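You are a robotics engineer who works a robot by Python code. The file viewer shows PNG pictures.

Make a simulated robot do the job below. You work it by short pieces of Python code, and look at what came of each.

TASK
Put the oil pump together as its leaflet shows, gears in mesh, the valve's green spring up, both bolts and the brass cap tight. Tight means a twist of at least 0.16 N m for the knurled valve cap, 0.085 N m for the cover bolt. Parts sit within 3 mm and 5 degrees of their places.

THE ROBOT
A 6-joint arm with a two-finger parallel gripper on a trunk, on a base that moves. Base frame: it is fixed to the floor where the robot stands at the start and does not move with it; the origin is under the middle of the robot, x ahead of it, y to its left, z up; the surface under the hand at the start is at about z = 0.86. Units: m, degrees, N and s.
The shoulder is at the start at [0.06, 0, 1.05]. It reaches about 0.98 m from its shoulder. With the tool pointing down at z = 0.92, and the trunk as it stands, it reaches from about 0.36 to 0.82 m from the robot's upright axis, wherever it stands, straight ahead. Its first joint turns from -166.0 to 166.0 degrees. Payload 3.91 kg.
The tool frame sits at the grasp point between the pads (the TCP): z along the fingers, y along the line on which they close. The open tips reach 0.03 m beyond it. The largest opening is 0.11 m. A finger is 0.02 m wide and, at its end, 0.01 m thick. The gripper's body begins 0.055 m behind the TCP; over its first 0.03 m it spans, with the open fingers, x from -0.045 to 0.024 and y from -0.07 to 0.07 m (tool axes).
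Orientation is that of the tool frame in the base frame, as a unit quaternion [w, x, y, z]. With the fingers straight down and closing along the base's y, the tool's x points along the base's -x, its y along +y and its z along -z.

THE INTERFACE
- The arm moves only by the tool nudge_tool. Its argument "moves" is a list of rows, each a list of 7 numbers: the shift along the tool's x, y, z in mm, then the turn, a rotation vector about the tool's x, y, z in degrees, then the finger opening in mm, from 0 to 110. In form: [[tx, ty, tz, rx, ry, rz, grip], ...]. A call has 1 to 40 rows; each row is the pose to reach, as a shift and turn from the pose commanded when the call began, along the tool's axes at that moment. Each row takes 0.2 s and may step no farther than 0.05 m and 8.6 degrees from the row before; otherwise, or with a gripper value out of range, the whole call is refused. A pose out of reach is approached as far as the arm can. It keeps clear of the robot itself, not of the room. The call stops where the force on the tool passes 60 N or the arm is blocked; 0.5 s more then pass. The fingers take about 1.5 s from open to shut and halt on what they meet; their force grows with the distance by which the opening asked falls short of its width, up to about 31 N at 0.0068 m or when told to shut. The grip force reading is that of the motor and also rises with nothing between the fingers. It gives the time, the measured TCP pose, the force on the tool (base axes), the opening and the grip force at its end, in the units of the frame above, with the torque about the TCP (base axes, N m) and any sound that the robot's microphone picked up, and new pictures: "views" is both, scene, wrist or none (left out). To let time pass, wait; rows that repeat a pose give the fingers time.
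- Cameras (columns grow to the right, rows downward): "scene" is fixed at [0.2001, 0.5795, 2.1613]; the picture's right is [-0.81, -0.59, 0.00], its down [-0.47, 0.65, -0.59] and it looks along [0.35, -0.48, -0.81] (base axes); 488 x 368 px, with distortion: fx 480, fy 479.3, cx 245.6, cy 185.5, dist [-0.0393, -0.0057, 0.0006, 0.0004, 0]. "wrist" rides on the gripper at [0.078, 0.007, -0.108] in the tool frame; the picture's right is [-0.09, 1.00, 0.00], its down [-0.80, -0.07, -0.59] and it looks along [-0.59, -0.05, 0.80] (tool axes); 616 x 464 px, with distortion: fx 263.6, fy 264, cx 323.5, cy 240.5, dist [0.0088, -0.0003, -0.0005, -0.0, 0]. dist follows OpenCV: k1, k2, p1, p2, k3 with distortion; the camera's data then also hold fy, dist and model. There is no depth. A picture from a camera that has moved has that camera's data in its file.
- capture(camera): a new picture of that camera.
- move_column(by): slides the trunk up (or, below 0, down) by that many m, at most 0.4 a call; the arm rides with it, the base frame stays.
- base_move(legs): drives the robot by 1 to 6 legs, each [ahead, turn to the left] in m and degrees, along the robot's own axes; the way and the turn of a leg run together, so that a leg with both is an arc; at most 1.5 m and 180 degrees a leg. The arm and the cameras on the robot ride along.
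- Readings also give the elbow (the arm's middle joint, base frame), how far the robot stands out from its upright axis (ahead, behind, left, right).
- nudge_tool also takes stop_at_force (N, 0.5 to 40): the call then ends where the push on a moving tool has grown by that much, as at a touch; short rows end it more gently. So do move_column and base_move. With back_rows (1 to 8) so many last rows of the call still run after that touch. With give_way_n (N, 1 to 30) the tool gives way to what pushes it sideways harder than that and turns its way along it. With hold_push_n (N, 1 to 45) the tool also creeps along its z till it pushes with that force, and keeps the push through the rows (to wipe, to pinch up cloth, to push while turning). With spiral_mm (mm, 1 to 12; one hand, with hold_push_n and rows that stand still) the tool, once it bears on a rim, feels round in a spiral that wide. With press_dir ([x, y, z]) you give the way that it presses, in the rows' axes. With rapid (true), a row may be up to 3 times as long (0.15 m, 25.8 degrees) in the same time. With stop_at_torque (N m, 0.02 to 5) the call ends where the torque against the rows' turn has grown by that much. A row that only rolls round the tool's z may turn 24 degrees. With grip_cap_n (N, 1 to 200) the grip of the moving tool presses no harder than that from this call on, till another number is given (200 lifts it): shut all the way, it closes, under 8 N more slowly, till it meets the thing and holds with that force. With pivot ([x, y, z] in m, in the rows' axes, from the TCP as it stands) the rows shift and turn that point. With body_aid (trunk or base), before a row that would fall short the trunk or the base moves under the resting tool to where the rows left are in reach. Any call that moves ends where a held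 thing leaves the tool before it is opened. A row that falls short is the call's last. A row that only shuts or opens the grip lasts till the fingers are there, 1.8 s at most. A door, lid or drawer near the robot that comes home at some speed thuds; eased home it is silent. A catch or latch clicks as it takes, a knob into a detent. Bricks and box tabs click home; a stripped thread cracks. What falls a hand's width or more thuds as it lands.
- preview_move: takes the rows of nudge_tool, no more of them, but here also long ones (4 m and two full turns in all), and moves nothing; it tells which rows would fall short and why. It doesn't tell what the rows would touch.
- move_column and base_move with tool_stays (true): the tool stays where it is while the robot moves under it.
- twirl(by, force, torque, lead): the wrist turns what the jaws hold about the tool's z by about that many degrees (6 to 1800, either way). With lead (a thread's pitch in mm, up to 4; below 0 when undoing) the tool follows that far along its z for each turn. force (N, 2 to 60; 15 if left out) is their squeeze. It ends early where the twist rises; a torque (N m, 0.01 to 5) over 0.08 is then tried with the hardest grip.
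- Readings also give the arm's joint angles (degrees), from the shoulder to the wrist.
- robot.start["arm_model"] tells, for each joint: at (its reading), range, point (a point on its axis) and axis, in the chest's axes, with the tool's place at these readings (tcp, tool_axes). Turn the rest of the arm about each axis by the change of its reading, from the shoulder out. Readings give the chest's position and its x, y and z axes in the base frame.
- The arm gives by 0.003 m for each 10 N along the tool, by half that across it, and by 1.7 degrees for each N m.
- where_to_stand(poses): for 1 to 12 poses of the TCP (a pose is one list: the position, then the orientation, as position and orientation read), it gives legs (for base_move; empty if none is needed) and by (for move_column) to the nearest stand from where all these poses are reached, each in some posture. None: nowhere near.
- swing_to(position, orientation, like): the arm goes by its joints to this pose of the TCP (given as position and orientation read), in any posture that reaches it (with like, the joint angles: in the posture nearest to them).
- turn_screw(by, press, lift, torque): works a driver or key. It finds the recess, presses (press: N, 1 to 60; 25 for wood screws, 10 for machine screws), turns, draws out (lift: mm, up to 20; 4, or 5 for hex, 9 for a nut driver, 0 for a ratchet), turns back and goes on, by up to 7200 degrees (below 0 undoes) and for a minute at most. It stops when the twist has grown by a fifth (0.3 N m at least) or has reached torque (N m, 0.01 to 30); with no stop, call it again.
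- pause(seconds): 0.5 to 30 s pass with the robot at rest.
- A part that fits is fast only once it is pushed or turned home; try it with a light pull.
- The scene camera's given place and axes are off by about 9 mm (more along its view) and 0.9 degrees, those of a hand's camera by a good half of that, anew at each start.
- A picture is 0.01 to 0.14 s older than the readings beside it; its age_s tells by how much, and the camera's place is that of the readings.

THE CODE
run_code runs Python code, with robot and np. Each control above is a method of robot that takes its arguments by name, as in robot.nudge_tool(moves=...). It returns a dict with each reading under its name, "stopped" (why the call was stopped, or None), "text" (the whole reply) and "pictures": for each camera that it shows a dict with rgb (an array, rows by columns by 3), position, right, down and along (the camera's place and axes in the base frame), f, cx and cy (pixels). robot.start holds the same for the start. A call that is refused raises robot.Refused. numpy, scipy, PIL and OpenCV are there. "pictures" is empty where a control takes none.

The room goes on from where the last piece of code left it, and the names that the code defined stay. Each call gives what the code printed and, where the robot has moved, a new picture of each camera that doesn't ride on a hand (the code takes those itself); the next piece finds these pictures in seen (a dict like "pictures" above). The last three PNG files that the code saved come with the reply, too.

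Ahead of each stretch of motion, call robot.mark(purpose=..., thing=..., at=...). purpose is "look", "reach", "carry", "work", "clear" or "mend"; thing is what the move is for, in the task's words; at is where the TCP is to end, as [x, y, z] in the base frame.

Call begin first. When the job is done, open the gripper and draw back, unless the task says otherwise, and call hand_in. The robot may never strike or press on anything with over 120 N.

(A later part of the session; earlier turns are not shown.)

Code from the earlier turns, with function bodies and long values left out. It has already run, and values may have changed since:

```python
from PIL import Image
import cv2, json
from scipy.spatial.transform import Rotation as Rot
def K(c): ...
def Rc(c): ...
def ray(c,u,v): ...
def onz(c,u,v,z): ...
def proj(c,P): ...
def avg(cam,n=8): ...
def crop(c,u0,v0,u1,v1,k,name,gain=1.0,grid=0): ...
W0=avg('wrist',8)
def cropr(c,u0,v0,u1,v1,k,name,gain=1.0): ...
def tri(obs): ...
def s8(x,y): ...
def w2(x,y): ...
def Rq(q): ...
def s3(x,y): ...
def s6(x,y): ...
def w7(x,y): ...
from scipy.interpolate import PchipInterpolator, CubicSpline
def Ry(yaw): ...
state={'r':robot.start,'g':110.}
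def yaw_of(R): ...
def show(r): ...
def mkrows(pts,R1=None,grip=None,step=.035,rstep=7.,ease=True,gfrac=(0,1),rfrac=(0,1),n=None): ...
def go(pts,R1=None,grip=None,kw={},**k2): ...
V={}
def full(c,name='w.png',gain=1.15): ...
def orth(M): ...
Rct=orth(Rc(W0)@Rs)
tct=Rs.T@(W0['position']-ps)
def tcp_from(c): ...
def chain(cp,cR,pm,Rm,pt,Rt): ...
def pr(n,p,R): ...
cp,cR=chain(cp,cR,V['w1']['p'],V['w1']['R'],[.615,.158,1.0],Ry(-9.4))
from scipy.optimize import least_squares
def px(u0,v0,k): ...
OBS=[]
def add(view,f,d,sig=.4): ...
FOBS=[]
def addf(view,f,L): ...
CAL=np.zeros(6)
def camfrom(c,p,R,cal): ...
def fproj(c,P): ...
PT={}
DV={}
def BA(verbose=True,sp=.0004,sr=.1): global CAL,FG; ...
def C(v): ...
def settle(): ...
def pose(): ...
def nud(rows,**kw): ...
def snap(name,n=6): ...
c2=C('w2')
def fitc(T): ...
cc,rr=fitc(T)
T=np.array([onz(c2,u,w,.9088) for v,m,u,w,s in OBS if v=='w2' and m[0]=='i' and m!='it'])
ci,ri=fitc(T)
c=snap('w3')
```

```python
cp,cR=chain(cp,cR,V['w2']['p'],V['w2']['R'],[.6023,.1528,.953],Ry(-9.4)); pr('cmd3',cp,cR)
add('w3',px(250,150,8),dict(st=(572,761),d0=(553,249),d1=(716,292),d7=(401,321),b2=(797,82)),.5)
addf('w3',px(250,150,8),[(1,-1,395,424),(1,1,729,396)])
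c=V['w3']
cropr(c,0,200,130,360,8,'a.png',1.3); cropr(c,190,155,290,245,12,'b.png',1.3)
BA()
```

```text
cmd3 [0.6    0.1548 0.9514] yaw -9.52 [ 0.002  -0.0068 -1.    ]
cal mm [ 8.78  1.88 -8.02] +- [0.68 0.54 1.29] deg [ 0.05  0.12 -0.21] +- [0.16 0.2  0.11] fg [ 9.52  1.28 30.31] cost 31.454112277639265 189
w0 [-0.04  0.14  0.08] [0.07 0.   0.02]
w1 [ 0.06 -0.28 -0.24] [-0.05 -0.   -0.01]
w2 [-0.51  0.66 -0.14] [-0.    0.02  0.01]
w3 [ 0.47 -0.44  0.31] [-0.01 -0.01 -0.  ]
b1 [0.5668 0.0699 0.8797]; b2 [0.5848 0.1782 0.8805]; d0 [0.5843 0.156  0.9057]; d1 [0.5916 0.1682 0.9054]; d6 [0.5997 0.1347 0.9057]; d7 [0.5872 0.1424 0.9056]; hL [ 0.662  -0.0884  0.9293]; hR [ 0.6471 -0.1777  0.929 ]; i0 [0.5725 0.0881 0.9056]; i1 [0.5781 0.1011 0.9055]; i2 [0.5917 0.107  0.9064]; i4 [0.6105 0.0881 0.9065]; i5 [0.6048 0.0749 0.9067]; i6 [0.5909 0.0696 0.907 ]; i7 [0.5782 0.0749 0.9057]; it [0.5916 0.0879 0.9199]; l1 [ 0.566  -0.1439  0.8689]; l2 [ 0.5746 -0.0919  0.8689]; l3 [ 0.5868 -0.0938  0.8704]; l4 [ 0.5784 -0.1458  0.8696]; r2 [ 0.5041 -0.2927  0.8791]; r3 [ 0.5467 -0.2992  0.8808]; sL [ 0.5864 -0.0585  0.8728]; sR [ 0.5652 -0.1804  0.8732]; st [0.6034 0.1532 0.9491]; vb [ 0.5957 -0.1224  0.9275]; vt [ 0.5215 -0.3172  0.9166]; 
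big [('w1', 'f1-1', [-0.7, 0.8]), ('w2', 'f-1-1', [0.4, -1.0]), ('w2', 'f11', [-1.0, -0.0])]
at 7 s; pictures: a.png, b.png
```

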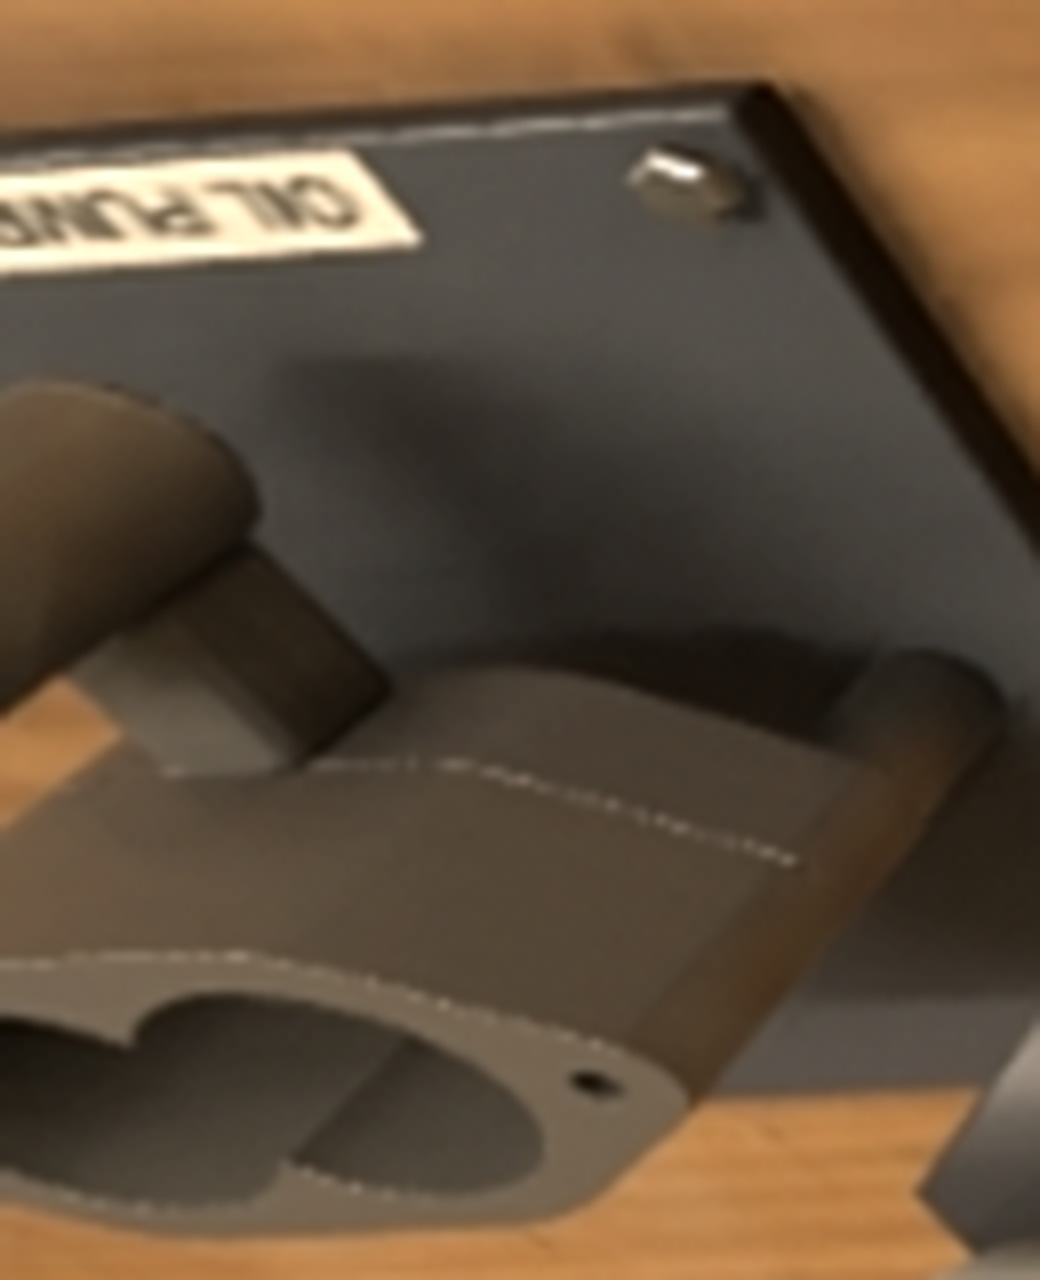

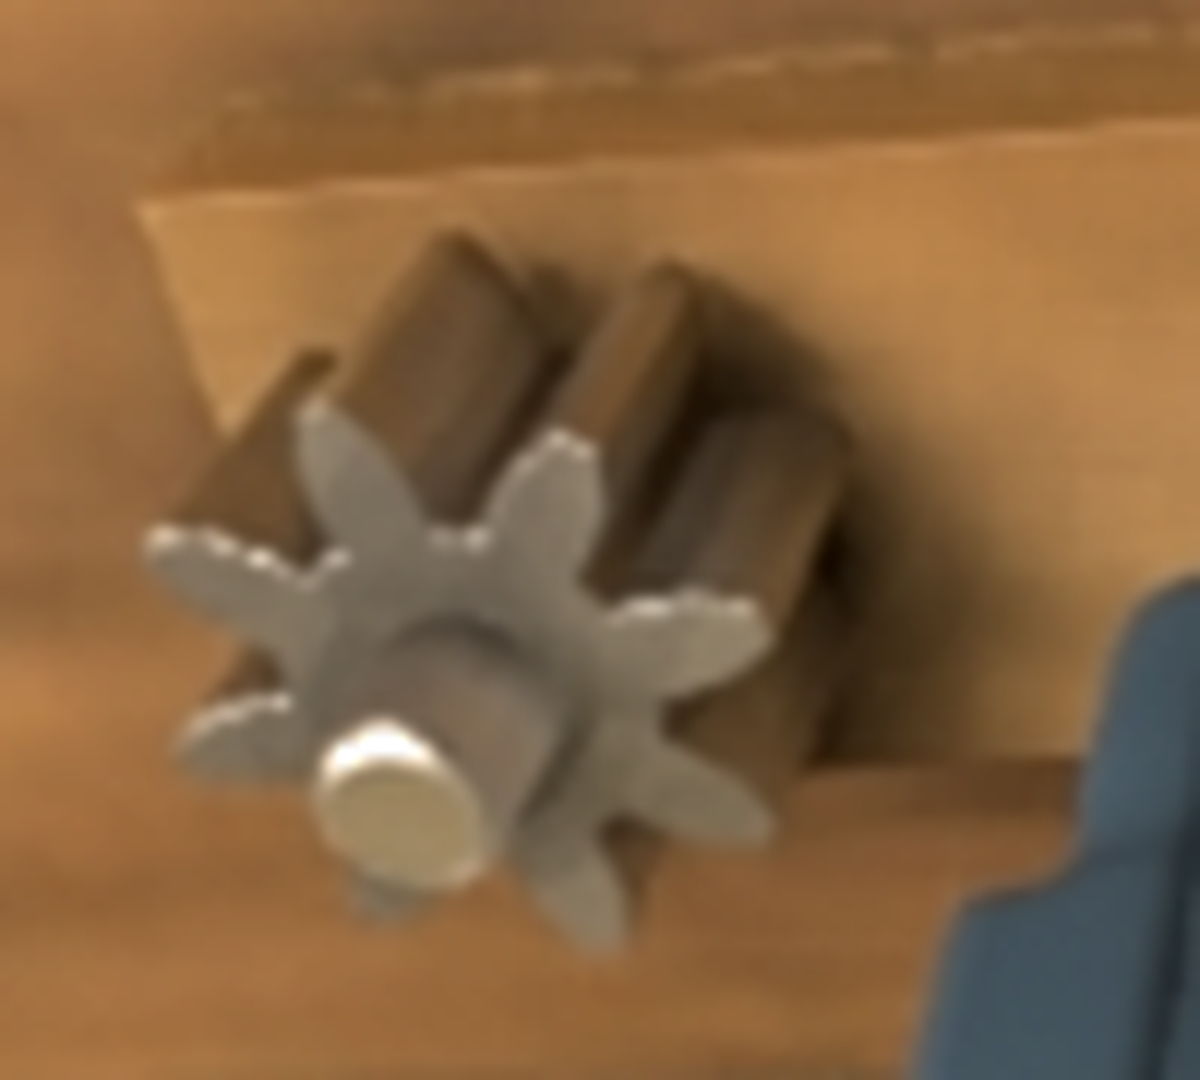

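```python
add('w3',px(0,200,8),dict(sL=(683,189),l2=(354,150),l3=(424,244),hL=(596,1084)),.4)
add('w3',px(190,155,12),dict(it=(402,824),b1=(137,205),i0=(313,404),i1=(573,438),i2=(765,620),i3=(768,832),i4=(607,945),i6=(179,752),i7=(148,546)),.5)
FOBS[:]=[f for f in FOBS if not (f[0]=='w2' and f[1]==1 and f[2]==1)]
BA()
state['cmd']=(cp,cR)
LOG=[]
def mkrows(pts,R1=None,grip=None,step=.035,rstep=7.,ease=True,gfrac=(0,1),rfrac=(0,1),n=None):
    p0,R0=state['cmd']; pts=np.vstack([p0]+[np.array(p,float) for p in pts])
    if R1 is None: R1=R0
    g0=state['g']; g1=g0 if grip is None else grip
    d=np.r_[0,np.cumsum(np.maximum(np.linalg.norm(np.diff(pts,axis=0),axis=1),1e-7))]
    f=PchipInterpolator(d/d[-1],pts,axis=0)
    rv=Rot.from_matrix(R0.T@R1).as_rotvec(degrees=True)
    k=1.35 if ease else 1.
    if n is None: n=int(max(1,np.ceil(k*d[-1]/step),np.ceil(k*np.linalg.norm(rv)/rstep/(rfrac[1]-rfrac[0]))))
    rows=[]
    for i in range(1,n+1):
        t=i/n; s=(.4*t+.6*(3*t*t-2*t**3)) if ease else t
        sg=np.clip((s-gfrac[0])/(gfrac[1]-gfrac[0]),0,1); sr=np.clip((s-rfrac[0])/(rfrac[1]-rfrac[0]),0,1)
        rows.append(list(R0.T@(f(s)-p0)*1000)+list(rv*sr)+[g0+(g1-g0)*sg])
    return [[float(x) for x in r] for r in rows]
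STD=('time','position','orientation','force','moment','gripper_width','grip_force','joint angles','elbow','trunk travel left (down, up)','robot x, y, heading','stands out','chest position','chest axes',"joints allow a turn about the tool's z of")
def after(r,reset=True):
    state['r']=r; show(r); pr('   rest',*settle())
    if reset: state['cmd']=state['pose']
    extra=[l for l in r['text'].split('\n') if l.split(':')[0] not in STD]
    if extra: print('   ',extra)
    return r
def nud(rows,**kw):
    r=robot.nudge_tool(moves=rows,**kw); state['g']=rows[-1][6]
    p0,R0=state['cmd']; l=np.array(rows[-1])
    state['cmd']=(p0+R0@l[:3]/1000,R0@Rot.from_rotvec(l[3:6],degrees=True).as_matrix())
    bad=bool(r['stopped']) or any(k in kw for k in('hold_push_n','give_way_n'))
    after(r,bad)
    e=state['pose'][0]-state['cmd'][0]; er=Rot.from_matrix(state['pose'][1]@state['cmd'][1].T).as_rotvec(degrees=True)
    print('   err mm',(e*1e3).round(1),'deg',er.round(2),'J',r['joint angles']); LOG.append((state['cmd'],state['pose'],r['joint angles'],bad))
    return r
c3=C('w3'); d=DV['w3']
tgt=PT['st'].copy(); print(tgt)
rows=mkrows([[tgt[0]-.0005,tgt[1]+.0002,.951]],Ry(-9.4),16,n=2)
rows.append(rows[-1][:6]+[0.])
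r=nud(rows)
c=snap('w4'); cropr(c,250,150,390,290,8,'a.png',1.3)
```

```text
cal mm [ 8.51  2.3  -7.4 ] +- [0.66 0.51 1.26] deg [ 0.16  0.09 -0.16] +- [0.16 0.2  0.1 ] fg [ 9.49  1.05 30.3 ] cost 35.00272403396268 215
w0 [-0.09  0.17  0.09] [0.08 0.02 0.03]
w1 [ 0.07 -0.33 -0.28] [-0.07 -0.   -0.02]
w2 [-0.35  0.73 -0.35] [0.03 0.01 0.01]
w3 [ 0.37 -0.47  0.65] [-0.04 -0.02  0.01]
b1 [0.5673 0.0696 0.8787]; b2 [0.5855 0.1781 0.879 ]; d0 [0.5849 0.1559 0.9044]; d1 [0.5924 0.1681 0.9041]; d6 [0.6004 0.1346 0.9044]; d7 [0.5879 0.1422 0.9044]; hL [ 0.6625 -0.0887  0.9287]; hR [ 0.6475 -0.178   0.9285]; i0 [0.5731 0.0879 0.9045]; i1 [0.5787 0.1009 0.9043]; i2 [0.5922 0.1068 0.9048]; i3 [0.6066 0.1004 0.9029]; i4 [0.6111 0.088  0.9049]; i5 [0.6054 0.0747 0.9056]; i6 [0.5915 0.0695 0.9055]; i7 [0.5787 0.0747 0.9048]; it [0.5924 0.0879 0.9185]; l1 [ 0.5664 -0.1443  0.8682]; l2 [ 0.575  -0.0922  0.8685]; l3 [ 0.5871 -0.0942  0.8697]; l4 [ 0.5787 -0.1462  0.869 ]; r2 [ 0.5043 -0.293   0.8789]; r3 [ 0.5469 -0.2996  0.8806]; sL [ 0.5871 -0.0588  0.8712]; sR [ 0.5655 -0.1808  0.8727]; st [0.6042 0.1532 0.9481]; vb [ 0.5961 -0.1227  0.9268]; vt [ 0.5216 -0.3174  0.9165]; 
big [('w2', 'f-1-1', [0.5, -1.0])]
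[0.60415023 0.15316162 0.94809072]
t 8.3 p [0.6043 0.1533 0.9513] yaw -9.40 z [ 0.0018 -0.0022 -1.    ] F [-1.4, 0.0, 0.7] M [0.05, -0.01, 0.04] w 0.0124 gf 31.0 stop None
   rest [0.6037 0.1533 0.9515] yaw -9.41 [ 2.e-03  1.e-04 -1.e+00]
   err mm [ 0.1 -0.   0.5] deg [ 0.01 -0.12 -0.01] J [-15.8, 33.9, 0.0, 95.4, -0.1, 50.6, 25.4]
at 8 s; pictures: scene, a.png
```

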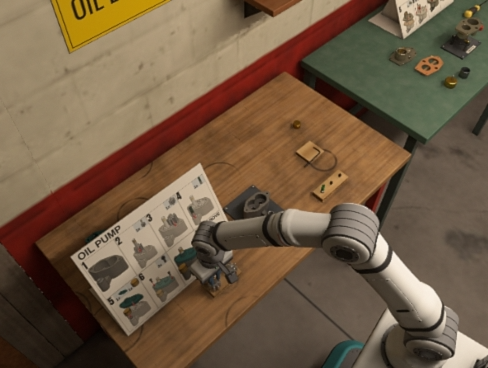

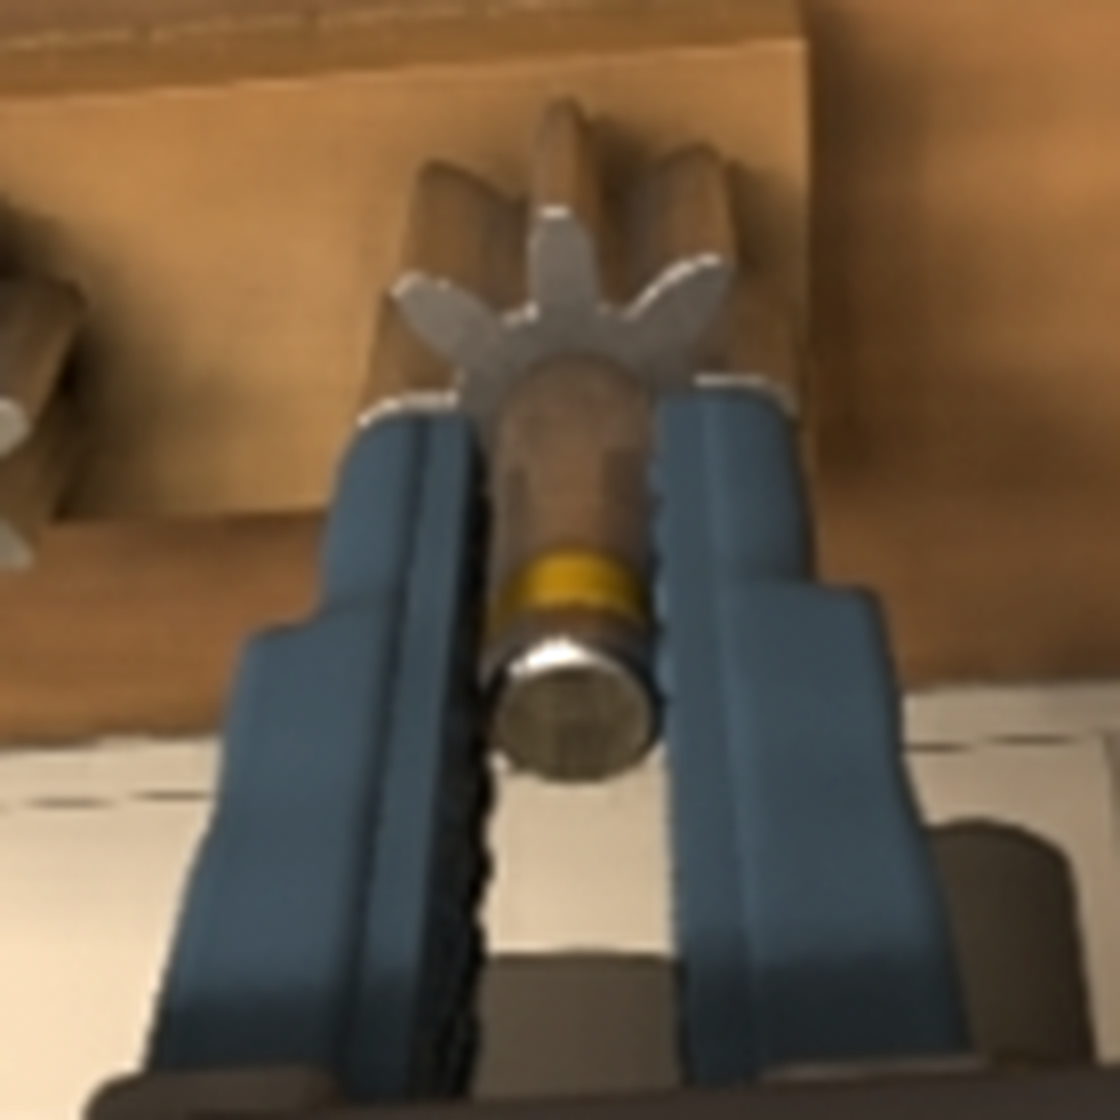

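```python
from scipy.ndimage import map_coordinates
def ortho(c,cx,cy,z,half=.06,res=.0001,yaw=0):
    n=int(2*half/res); a=(np.arange(n)+.5)*res-half
    A,B=np.meshgrid(a,a)  # picture: right = -y, up = +x (as seen from the robot)
    Rz=Rot.from_euler('z',yaw,degrees=True).as_matrix()
    P=np.c_[-B.ravel(),-A.ravel(),np.zeros(n*n)]@Rz.T+[cx,cy,z]
    uv=fproj(c,P).astype(np.float32)
    return cv2.remap(c['rgb'],uv[:,0].reshape(n,n),uv[:,1].reshape(n,n),cv2.INTER_CUBIC)
def circ(P,r,n=72,a0=0,a1=360):
    t=np.radians(np.linspace(a0,a1,n)); return np.c_[P[0]+r*np.cos(t),P[1]+r*np.sin(t),np.full(n,P[2])]
def overlay(c,curves,box,k,name,gain=1.3,pts=[]):
    u0,v0,u1,v1=box
    im=np.array(cropr(c,u0,v0,u1,v1,k,name,gain))
    for i,cu in enumerate(curves):
        q=(fproj(c,cu)-[u0,v0]+.5)*k
        for p in q: cv2.circle(im,(int(p[0]),int(p[1])),1,[(0,255,0),(255,0,255),(0,255,255),(255,0,0)][i%4],-1)
    for p in pts:
        q=((fproj(c,p)-[u0,v0]+.5)*k)[0]; cv2.drawMarker(im,(int(q[0]),int(q[1])),(255,0,0),cv2.MARKER_CROSS,14,1)
    Image.fromarray(im).save(name)
mid=(PT['hL']+PT['hR'])/2; ax=PT['hL']-PT['hR']; print(np.linalg.norm(ax)); ax[2]=0; ax/=np.linalg.norm(ax)
cD=mid+.01505*ax; cI=mid-.01505*ax; print(cD,cI)
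overlay(C('w1'),[circ(cD,.0195),circ(cI,.0195)],(240,195,350,265),11,'a.png')
robot.mark(purpose='carry',thing='drive gear',at=[cD[0],cD[1],.976])
p=state['cmd'][0]
r=go([[p[0],p[1],.975],[p[0]+.001,p[1]-.003,1.005],[.615,.09,1.035],[.648,-.07,1.04],[cD[0],cD[1],1.03]],Ry(-9.4),0,step=.03)
c=snap('w5'); full(c); cropr(c,250,100,390,290,7,'b.png',1.3)
```

```text
0.09059107942782557
[ 0.65747509 -0.11848204  0.92863758] [ 0.65250476 -0.14816883  0.92863758]
t 12.0 p [ 0.6607 -0.1171  1.0279] yaw -9.52 z [ 0.0017 -0.0042 -1.    ] F [-0.2, 0.2, -1.7] M [0.01, -0.03, 0.04] w 0.0124 gf 30.3 stop None
   rest [ 0.6591 -0.1181  1.0302] yaw -9.54 [ 0.0012 -0.0011 -1.    ]
   err mm [1.6 0.4 0.2] deg [-0.06 -0.07 -0.14] J [11.1, 34.7, 0.0, 80.5, -0.1, 64.6, -1.5]
at 12 s; pictures: scene, a.png, w.png, b.png
```

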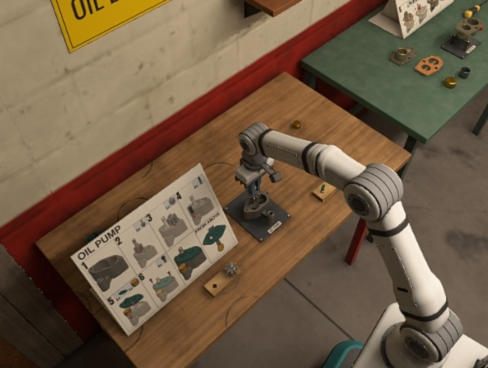

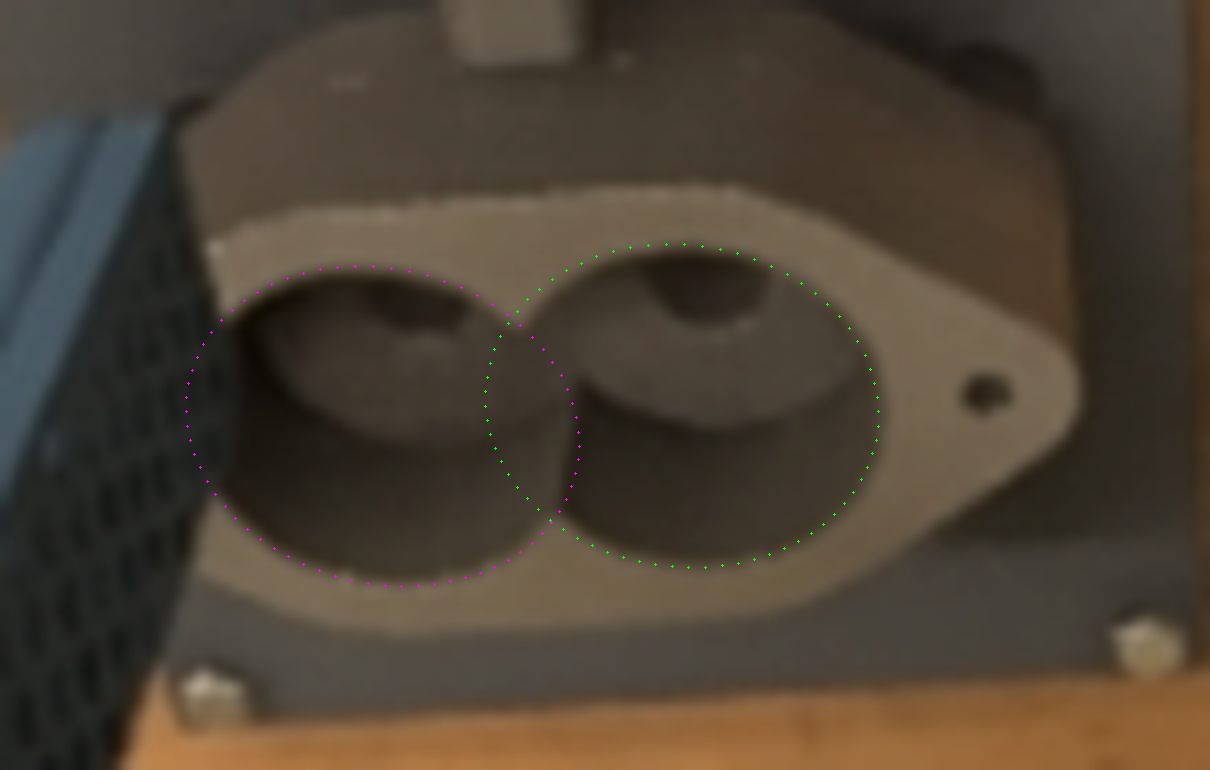

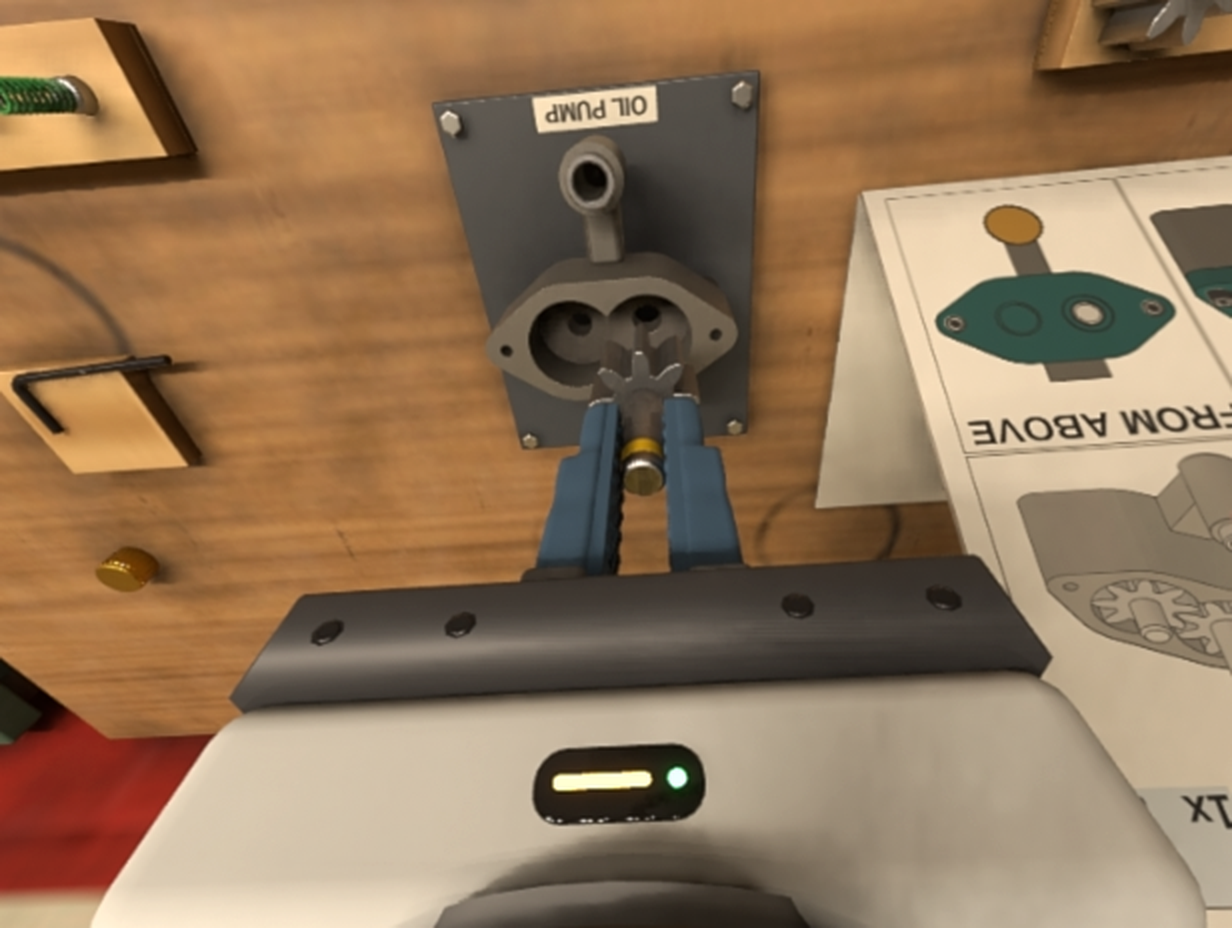

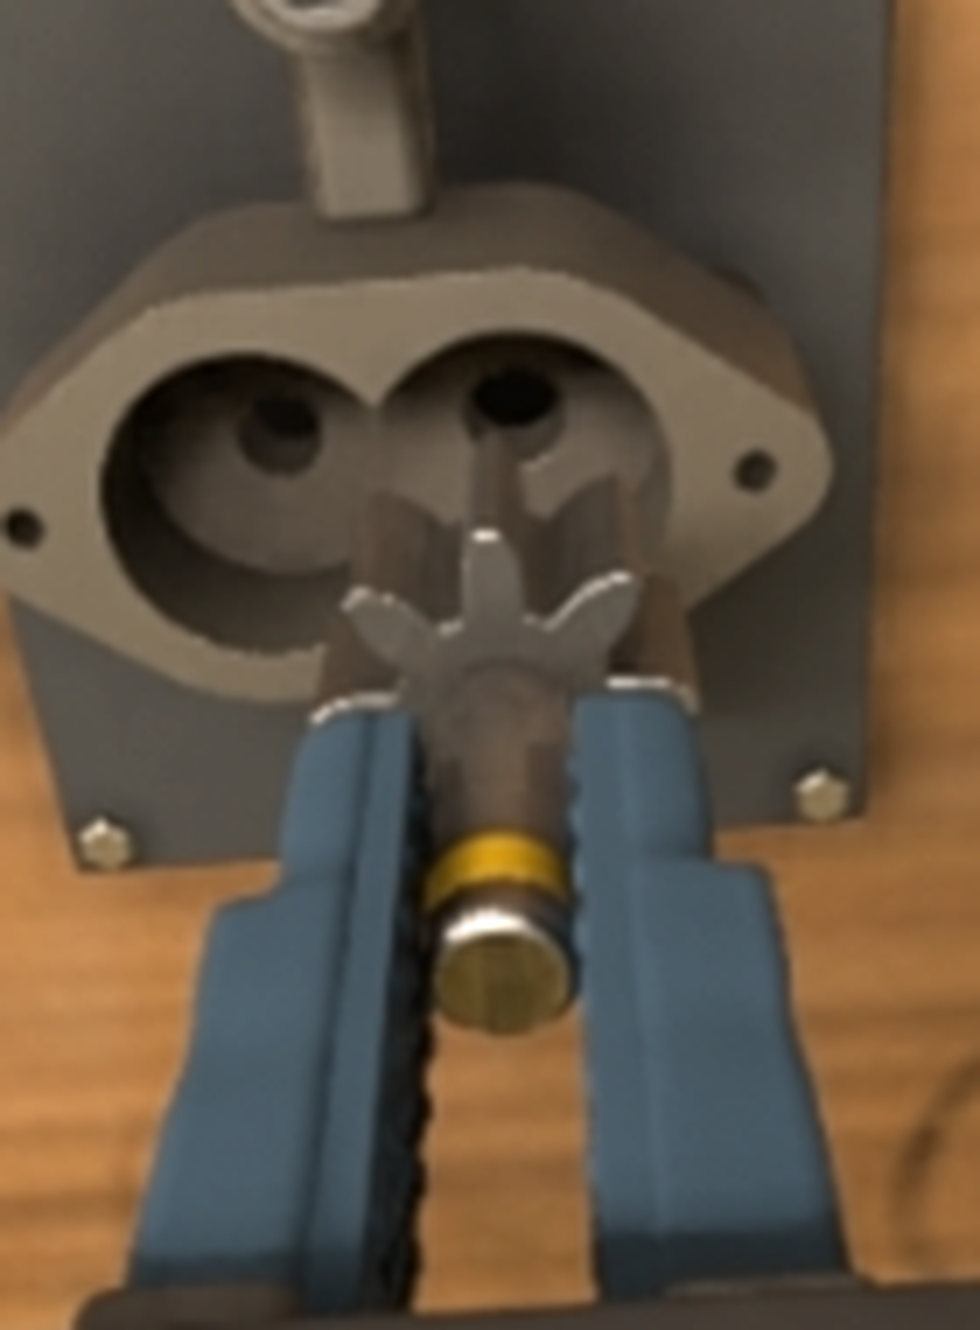

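```python
c=V['w5']
cropr(c,205,25,395,135,7,'a.png',1.3); cropr(c,235,115,385,235,9,'b.png',1.4); cropr(c,0,0,120,310,4,'c.png',1.3)
```

```text
at 12 s; pictures: a.png, b.png, c.png
```

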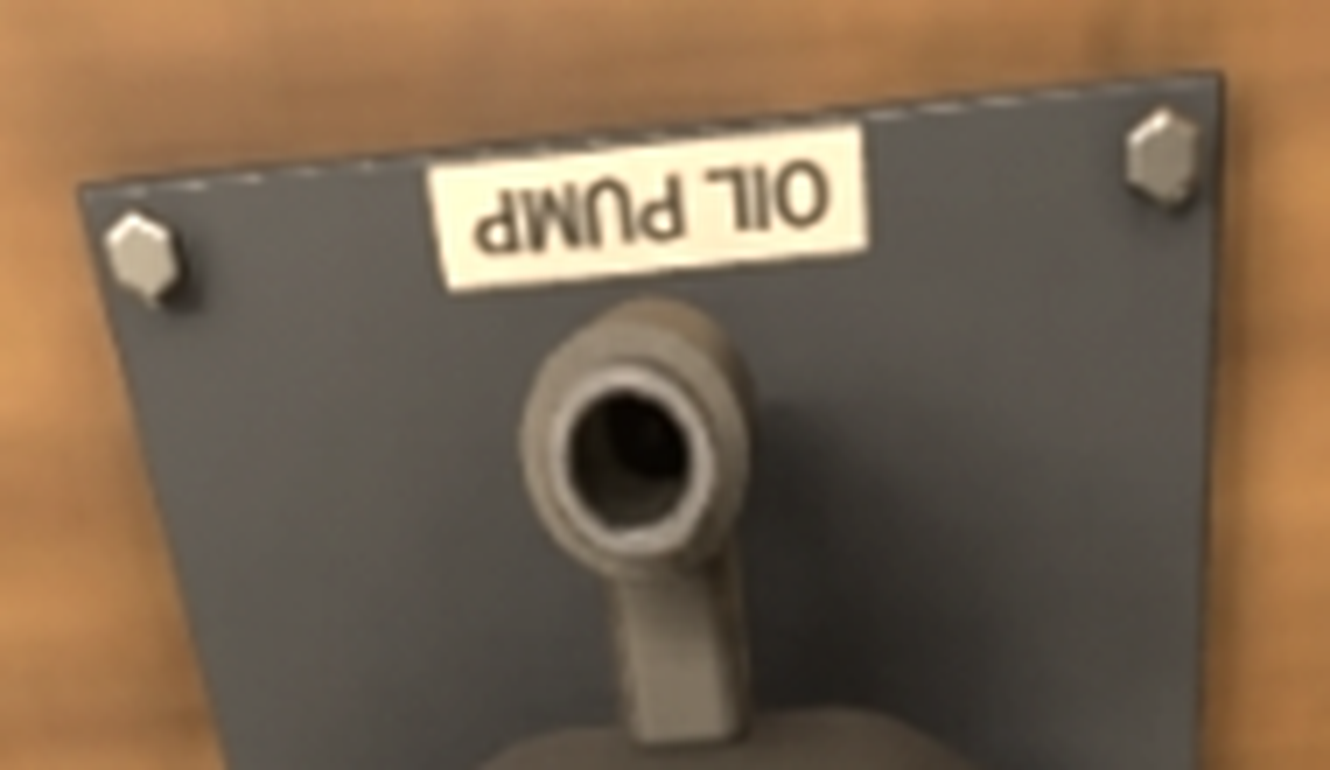

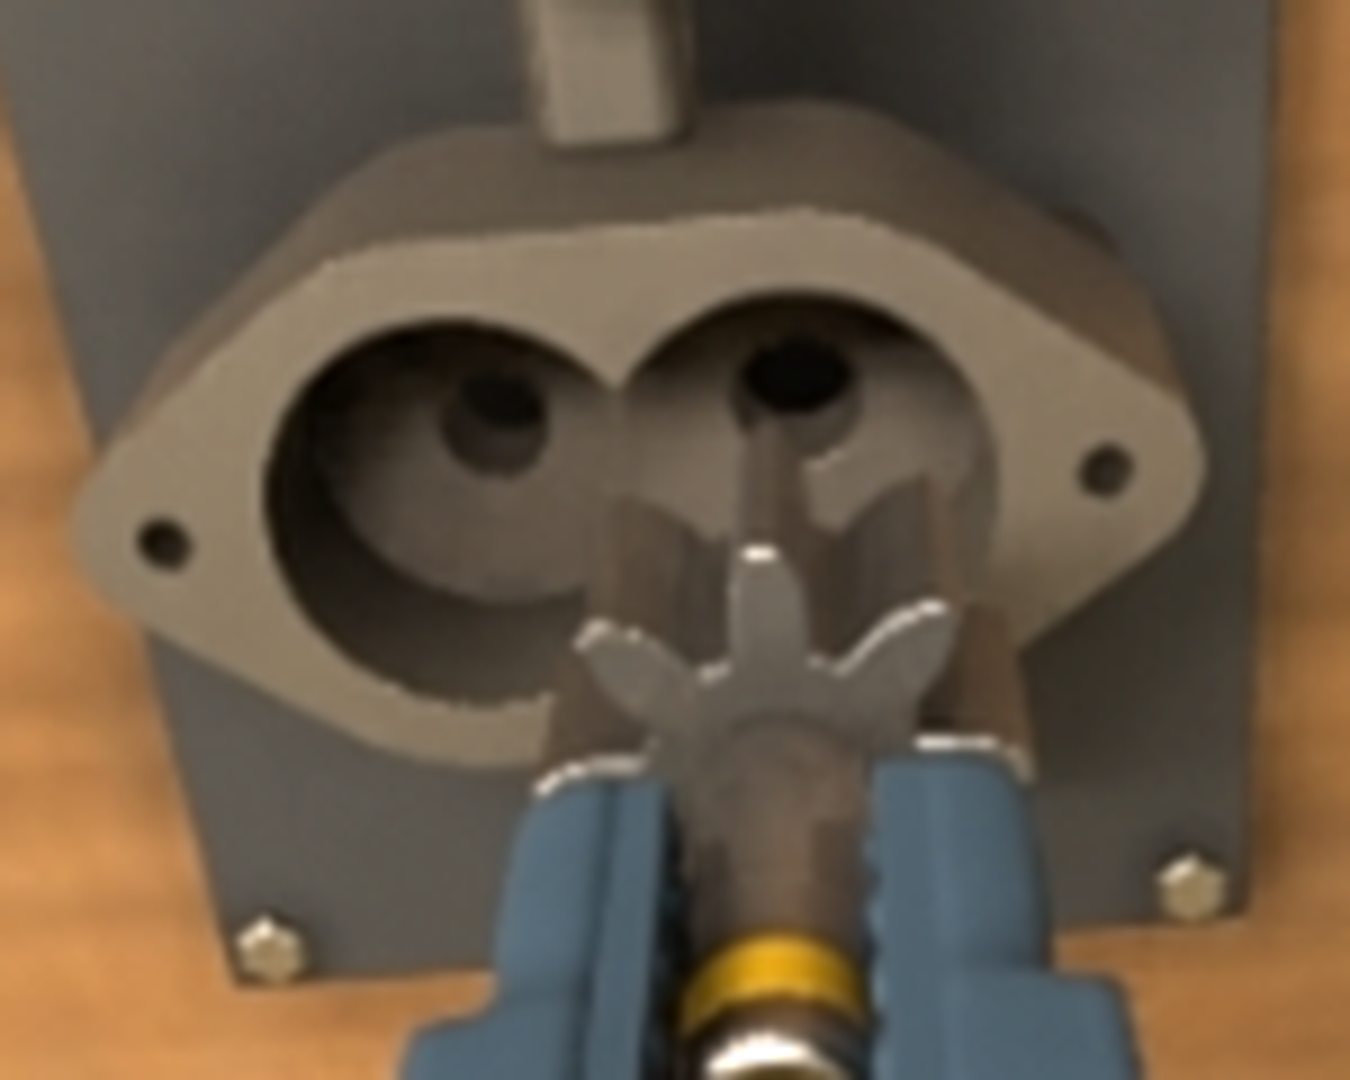

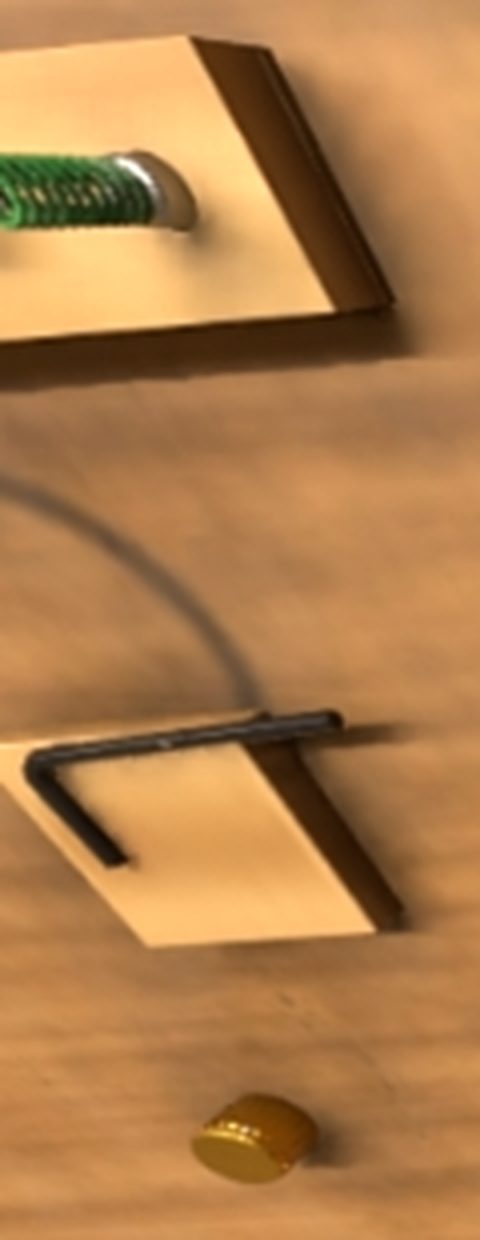

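```python
add('w5',px(205,25,7),dict(sR=(141,256),sL=(1161,156),l1=(427,168),l2=(862,125),l3=(869,247),l4=(448,292),vb=(630,459)),.35)
add('w5',px(235,115,9),dict(hR=(165,545),hL=(1106,470),sRb=(271,951),sLb=(1191,889),cusp=(618,388)),.3)
add('w1',px(210,120,8),dict(sRb=(395,1108),sLb=(1076,1070),cusp=(621,838)),.4)
add('w5',px(0,0,4),dict(r2=(190,37),r3=(334,311),cap=(237,1155),k3=(148,947),k2=(377,932)),.6)
add('w1',px(0,100,6),dict(cap=(503,1273),k3=(414,1027),k2=(697,1007)),.6)
add('w2',px(0,165,7),dict(cusp=(300,808)),.5)
add('w3',px(0,200,8),dict(cusp=(132,1048)),.5)
BA()
def gray(c): return cv2.cvtColor(c['rgb'],cv2.COLOR_RGB2GRAY).astype(float)
def fit_circle(c,P,r,arcs,sign,span=.0015,it=3,fixr=False,img=None):
    # edge fit of a level circle; sign=+1: brighter outside
    g=gray(c) if img is None else img; P=np.array(P,float)
    for _ in range(it):
        pts=[]
        for a0,a1 in arcs:
            for a in np.radians(np.arange(a0,a1,4.)):
                rs=np.linspace(r-span,r+span,61); d=np.array([np.cos(a),np.sin(a),0])
                uv=fproj(c,P+rs[:,None]*d); v=map_coordinates(g,[uv[:,1],uv[:,0]],order=3,mode='nearest')
                dv=np.gradient(v)*sign if sign else np.abs(np.gradient(v)); i=np.argmax(dv)
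                if 0<i<60: pts.append(P+rs[i]*d)
        pts=np.array(pts)
        f=lambda x:(np.hypot(pts[:,0]-x[0],pts[:,1]-x[1])-(r if fixr else x[2]))*1e3
        s=least_squares(f,[P[0],P[1],r],loss='soft_l1',f_scale=.15,x_scale=.001); P[:2]=s.x[:2]; r=r if fixr else s.x[2]
    return P,r,float(np.std(s.fun).round(3))
zt=(PT['hL'][2]+PT['hR'][2])/2
mid=(PT['hL']+PT['hR'])/2; ax=PT['hL']-PT['hR']; ax[2]=0; ax/=np.linalg.norm(ax); print(mid,np.degrees(np.arctan2(ax[1],ax[0])))
for v,arcsD,arcsI in (('w5',[(70,215)],[(125,370)]),('w1',[(-50,215)],[(125,230),(310,400)])):
    print(v,fit_circle(C(v),mid+.015*ax,.0192,arcsD,1),fit_circle(C(v),mid-.015*ax,.0192,arcsI,1))
print('vb',fit_circle(C('w5'),PT['vb'],.006,[(0,360)],1))
# held gear in the tool frame
c0=camfrom(W0,np.zeros(3),np.eye(3),CAL)
f=px(235,115,9)
for n,xy in dict(d0=(759,549),d1=(942,607),d7=(590,630)).items():
    print(n,[ (onz(c0,*f(*xy),z)*1e3).round(1) for z in (.046,.047)])
print('top',[(onz(c0,*px(250,100,7)(500,984),z)*1e3).round(1) for z in (.002,.003,.004)])
print('bottom', [(onz(c0,*f(768,417),z)*1e3).round(1) for z in (.070,.072,.074)])
```

```text
cal mm [ 8.72  2.17 -7.28] +- [0.61 0.43 1.25] deg [ 0.14  0.02 -0.22] +- [0.13 0.17 0.09] fg [ 9.5   1.05 30.3 ] cost 39.929312724209225 271
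w0 [-0.06  0.2   0.05] [0.06 0.02 0.04]
w1 [ 0.13 -0.18 -0.14] [-0.07 -0.   -0.02]
w2 [-0.39  0.82 -0.33] [0.01 0.01 0.01]
w3 [ 0.45 -0.45  0.66] [-0.02 -0.01  0.01]
w5 [-0.11 -0.2  -0.13] [-0.   -0.01  0.02]
b1 [0.5675 0.0697 0.8789]; b2 [0.5855 0.1782 0.8793]; cap [ 0.7528 -0.5297  0.8837]; cusp [ 0.6442 -0.1304  0.9289]; d0 [0.5849 0.1559 0.9047]; d1 [0.5923 0.1681 0.9044]; d6 [0.6004 0.1347 0.9047]; d7 [0.5879 0.1423 0.9047]; hL [ 0.6628 -0.0884  0.9289]; hR [ 0.6477 -0.1771  0.9291]; i0 [0.5732 0.0881 0.9047]; i1 [0.5787 0.101  0.9045]; i2 [0.5922 0.107  0.905 ]; i3 [0.6066 0.1005 0.9031]; i4 [0.6111 0.0881 0.9051]; i5 [0.6054 0.0749 0.9058]; i6 [0.5916 0.0696 0.9056]; i7 [0.5788 0.0748 0.9049]; it [0.5925 0.0881 0.9187]; k2 [ 0.6887 -0.4238  0.8716]; k3 [ 0.6731 -0.4869  0.8789]; l1 [ 0.5667 -0.1441  0.8684]; l2 [ 0.5755 -0.0922  0.8685]; l3 [ 0.5874 -0.0941  0.8696]; l4 [ 0.579  -0.1461  0.8691]; r2 [ 0.5046 -0.2925  0.8797]; r3 [ 0.5475 -0.2997  0.8808]; sL [ 0.5874 -0.0585  0.8715]; sLb [ 0.7462 -0.0857  0.8708]; sR [ 0.5662 -0.1806  0.8723]; sRb [ 0.7255 -0.2092  0.8696]; st [0.604  0.1533 0.9484]; vb [ 0.5961 -0.1224  0.9273]; vt [ 0.5221 -0.3172  0.9166]; 
big [('w2', 'f-1-1', [0.5, -1.0])]
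[ 0.65524645 -0.13274452  0.92899345] 80.36039630557862
w5 (array([ 0.65812293, -0.11706396,  0.92899345]), np.float64(0.01912222937431656), 0.064) (array([ 0.65281813, -0.14819103,  0.92899345]), np.float64(0.019134977498650653), 0.127)
w1 (array([ 0.65800896, -0.11721907,  0.92899345]), np.float64(0.019151135216176837), 0.128) (array([ 0.65273298, -0.1479588 ,  0.92899345]), np.float64(0.01900907054938913), 0.286)
vb (array([ 0.59630037, -0.12260024,  0.92729639]), np.float64(0.006421149801476463), 0.148)
d0 [array([19.2,  0.1, 46. ]), array([18.8,  0. , 47. ])]
d1 [array([13.7, 12.9, 46. ]), array([13.3, 12.9, 47. ])]
d7 [array([ 14.1, -12.8,  46. ]), array([ 13.6, -12.9,  47. ])]
top [array([0.1, 0.1, 2. ]), array([-0.6,  0.1,  3. ]), array([-1.4, -0. ,  4. ])]
bottom [array([20.1,  0.5, 70. ]), array([19.4,  0.4, 72. ]), array([18.7,  0.3, 74. ])]
at 12 s; pictures: none, as the robot has not moved
```

```python
cD=np.array([.65808,-.11712,.929]); cI=np.array([.65280,-.14812,.929]); YP=-9.64
r=go([[cD[0]+.0002,cD[1],1.004]],Ry(YP),0,step=.012)
c=snap('w6')
cc=C('w6')
overlay(cc,[circ(cD,.01913),circ(cI,.01913)],(235,130,395,250),8,'a.png',pts=[PT['hL'],PT['hR']])
print(fit_circle(cc,cD,.0192,[(75,215)],1),fit_circle(cc,cI,.0192,[(125,340)],1))
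```

```text
t 13.1 p [ 0.6593 -0.1179  1.0028] yaw -9.40 z [ 0.0017 -0.0041 -1.    ] F [-0.3, 0.8, -2.2] M [0.01, 0.0, -0.01] w 0.0124 gf 31.3 stop None
   rest [ 0.6581 -0.1176  1.0019] yaw -9.36 [-1.0e-04 -1.2e-03 -1.0e+00]
   err mm [-0.1 -0.5 -2.1] deg [-0.07  0.    0.28] J [11.1, 36.0, 0.0, 82.5, -0.1, 61.3, -1.5]
(array([ 0.65727073, -0.11646525,  0.929     ]), np.float64(0.019074361525891412), 0.061) (array([ 0.65194294, -0.1471516 ,  0.929     ]), np.float64(0.019004160811499915), 0.083)
at 13 s; pictures: scene, a.png
```

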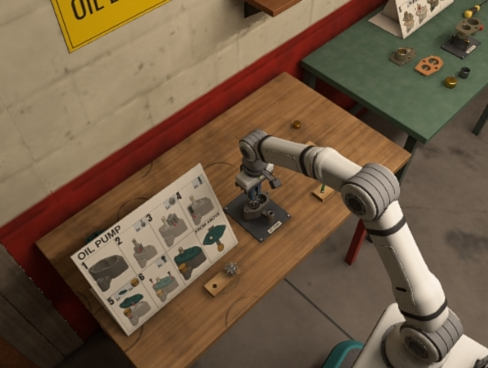

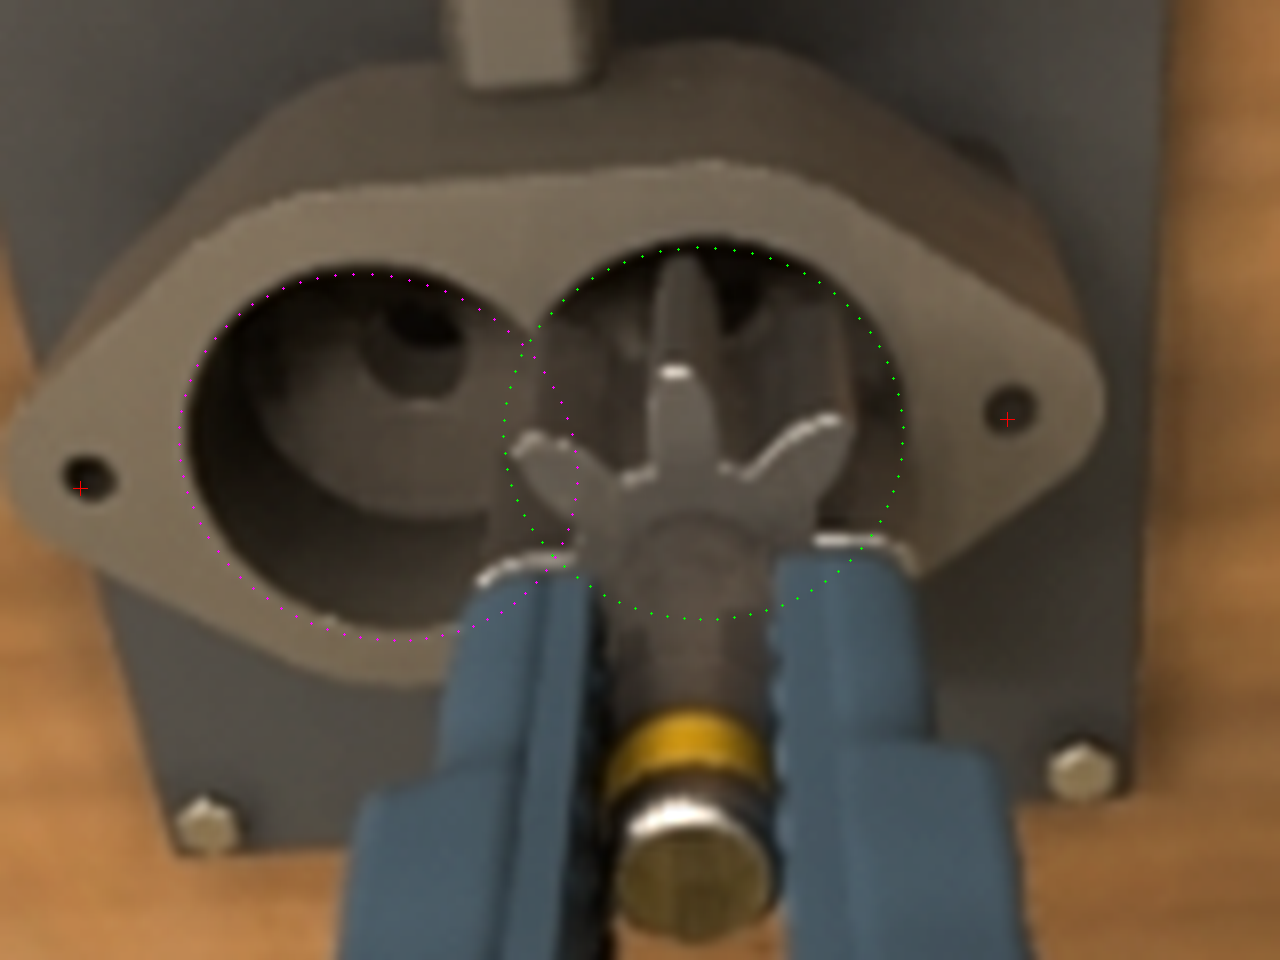

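```python
REF={n:'w5' for n in ('hL','hR','cusp','l1','l2','l3','l4','sL','sR','sLb','sRb','vb')}
def track1(cc,n,half=.005,srch=.003,res=.0001):
    cr=C(REF[n]); P=PT[n]
    uv=[(u,w) for v,m,u,w,s in OBS if v==REF[n] and m==n][0]; Pr=onz(cr,*uv,P[2])
    q=fproj(cc,P)[0]
    if not(6<q[0]<610 and 6<q[1]<458): return None
    g=lambda a: cv2.cvtColor(a,cv2.COLOR_RGB2GRAY).astype(np.float32)
    T=g(ortho(cr,Pr[0],Pr[1],P[2],half+1e-7,res)); I=g(ortho(cc,P[0],P[1],P[2],half+srch+1e-7,res))
    m=cv2.matchTemplate(I,T,cv2.TM_CCOEFF_NORMED); j,i=np.unravel_index(m.argmax(),m.shape); k=(m.shape[0]-1)/2
    Q=P+np.array([-(j-k)*res,-(i-k)*res,0]); return fproj(cc,Q)[0],float(m.max())
def locate(v,names=None,thr=.85,sp=.0008,sr=.12,store=True,quiet=False):
    c=V[v]; cc=C(v); ob=[]
    for n in (names or REF):
        t=track1(cc,n)
        if t and t[1]>thr: ob.append((n,t[0],t[1]))
    def res(x):
        cam=camfrom(c,c['p']+x[:3],Rot.from_rotvec(x[3:]).as_matrix()@c['R'],CAL)
        return np.r_[np.ravel([(fproj(cam,PT[n])[0]-uv)/.3 for n,uv,s in ob]),x[:3]/sp,x[3:]/np.radians(sr)]
    s=least_squares(res,np.zeros(6),x_scale=.001,loss='soft_l1',f_scale=1.5); DV[v]=s.x
    if not quiet: print([(n,round(sc,2),(s.fun[2*i:2*i+2]*.3).round(1).tolist()) for i,(n,uv,sc) in enumerate(ob)])
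    if store:
        OBS[:]=[o for o in OBS if not(o[0]==v and o[1] in [b[0] for b in ob])]
        for n,uv,sc in ob: OBS.append((v,n,uv[0],uv[1],.35))
    p=c['p']+s.x[:3]; R=Rot.from_rotvec(s.x[3:]).as_matrix()@c['R']
    print('loc d',(s.x[:3]*1e3).round(2),np.degrees(s.x[3:]).round(2),' vs cmd',((p-state['cmd'][0])*1e3).round(2)); pr('loc',p,R); return p,R
p,R=locate('w6')
print('gear bottom',p+R@[.0003,0,.0725],'chamber',cD)
cc=C('w6'); print(fit_circle(cc,cD,.0192,[(75,215)],1),fit_circle(cc,cI,.0192,[(125,340)],1))
```

```text
[('hL', 0.97, [-0.1, -0.1]), ('hR', 0.99, [-0.2, -0.1]), ('cusp', 0.97, [0.2, 0.2]), ('l1', 1.0, [-0.0, 0.1]), ('l2', 0.99, [0.1, -0.2]), ('l3', 1.0, [0.2, -0.0]), ('l4', 1.0, [0.1, 0.1]), ('sL', 0.97, [0.0, 0.1]), ('sR', 0.99, [-0.2, -0.1]), ('sLb', 0.97, [0.1, -0.1]), ('sRb', 0.96, [-0.2, 0.1]), ('vb', 0.98, [-0.0, 0.1])]
loc d [ 0.2  -0.35  1.88] [-0.02  0.03 -0.08]  vs cmd [ 0.06 -0.87 -0.25]
loc [ 0.6583 -0.118   1.0038] yaw -9.44 [-5.0e-04 -1.6e-03 -1.0e+00]
gear bottom [ 0.65800426 -0.11805769  0.93125318] chamber [ 0.65808 -0.11712  0.929  ]
(array([ 0.65824753, -0.11704129,  0.929     ]), np.float64(0.019247785180116175), 0.06) (array([ 0.65284906, -0.14804878,  0.929     ]), np.float64(0.019196705598948795), 0.085)
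at 13 s; pictures: none, as the robot has not moved
```

```python
cp,cR=state['cmd']
x,y=cp[0]+.0001,cp[1]+.0009
rows=mkrows([[x,y,1.0035]],None,0,n=1)
for z in np.r_[1.0015,.9995,.997,.993,.989,.985,.981,.978,.976,.974]: rows+=mkrows([[x,y,z]],None,0,n=1)
r=nud(rows,stop_at_force=5)
c=snap('w7'); p,R=locate('w7',quiet=True)
cropr(c,235,150,395,290,8,'a.png',1.4)
```

```text
t 14.8 p [ 0.6584 -0.1159  0.9975] yaw -9.40 z [-2.e-04 -2.e-03 -1.e+00] F [1.1, -0.6, -1.7] M [-0.03, 0.01, 0.03] w 0.0124 gf 31.3 stop stopped in row 6: the force on the tool changed by as much as was asked; the commanded pose now lies on the row's line, as far along as the tool got
   rest [ 0.6589 -0.1169  0.9988] yaw -9.50 [ 1.2e-03 -5.0e-04 -1.0e+00]
    ["stopped in row 6: the force on the tool changed by as much as was asked; the commanded pose now lies on the row's line, as far along as the tool got"]
   err mm [0. 0. 0.] deg [0. 0. 0.] J [10.9, 36.3, 0.0, 82.9, -0.1, 60.7, -1.4]
loc d [-0.6   0.39  0.38] [-0.03  0.06  0.03]  vs cmd [-0.6   0.39  0.38]
loc [ 0.6583 -0.1165  0.9991] yaw -9.46 [ 1.0e-04 -1.1e-03 -1.0e+00]
at 15 s; pictures: scene, a.png
```

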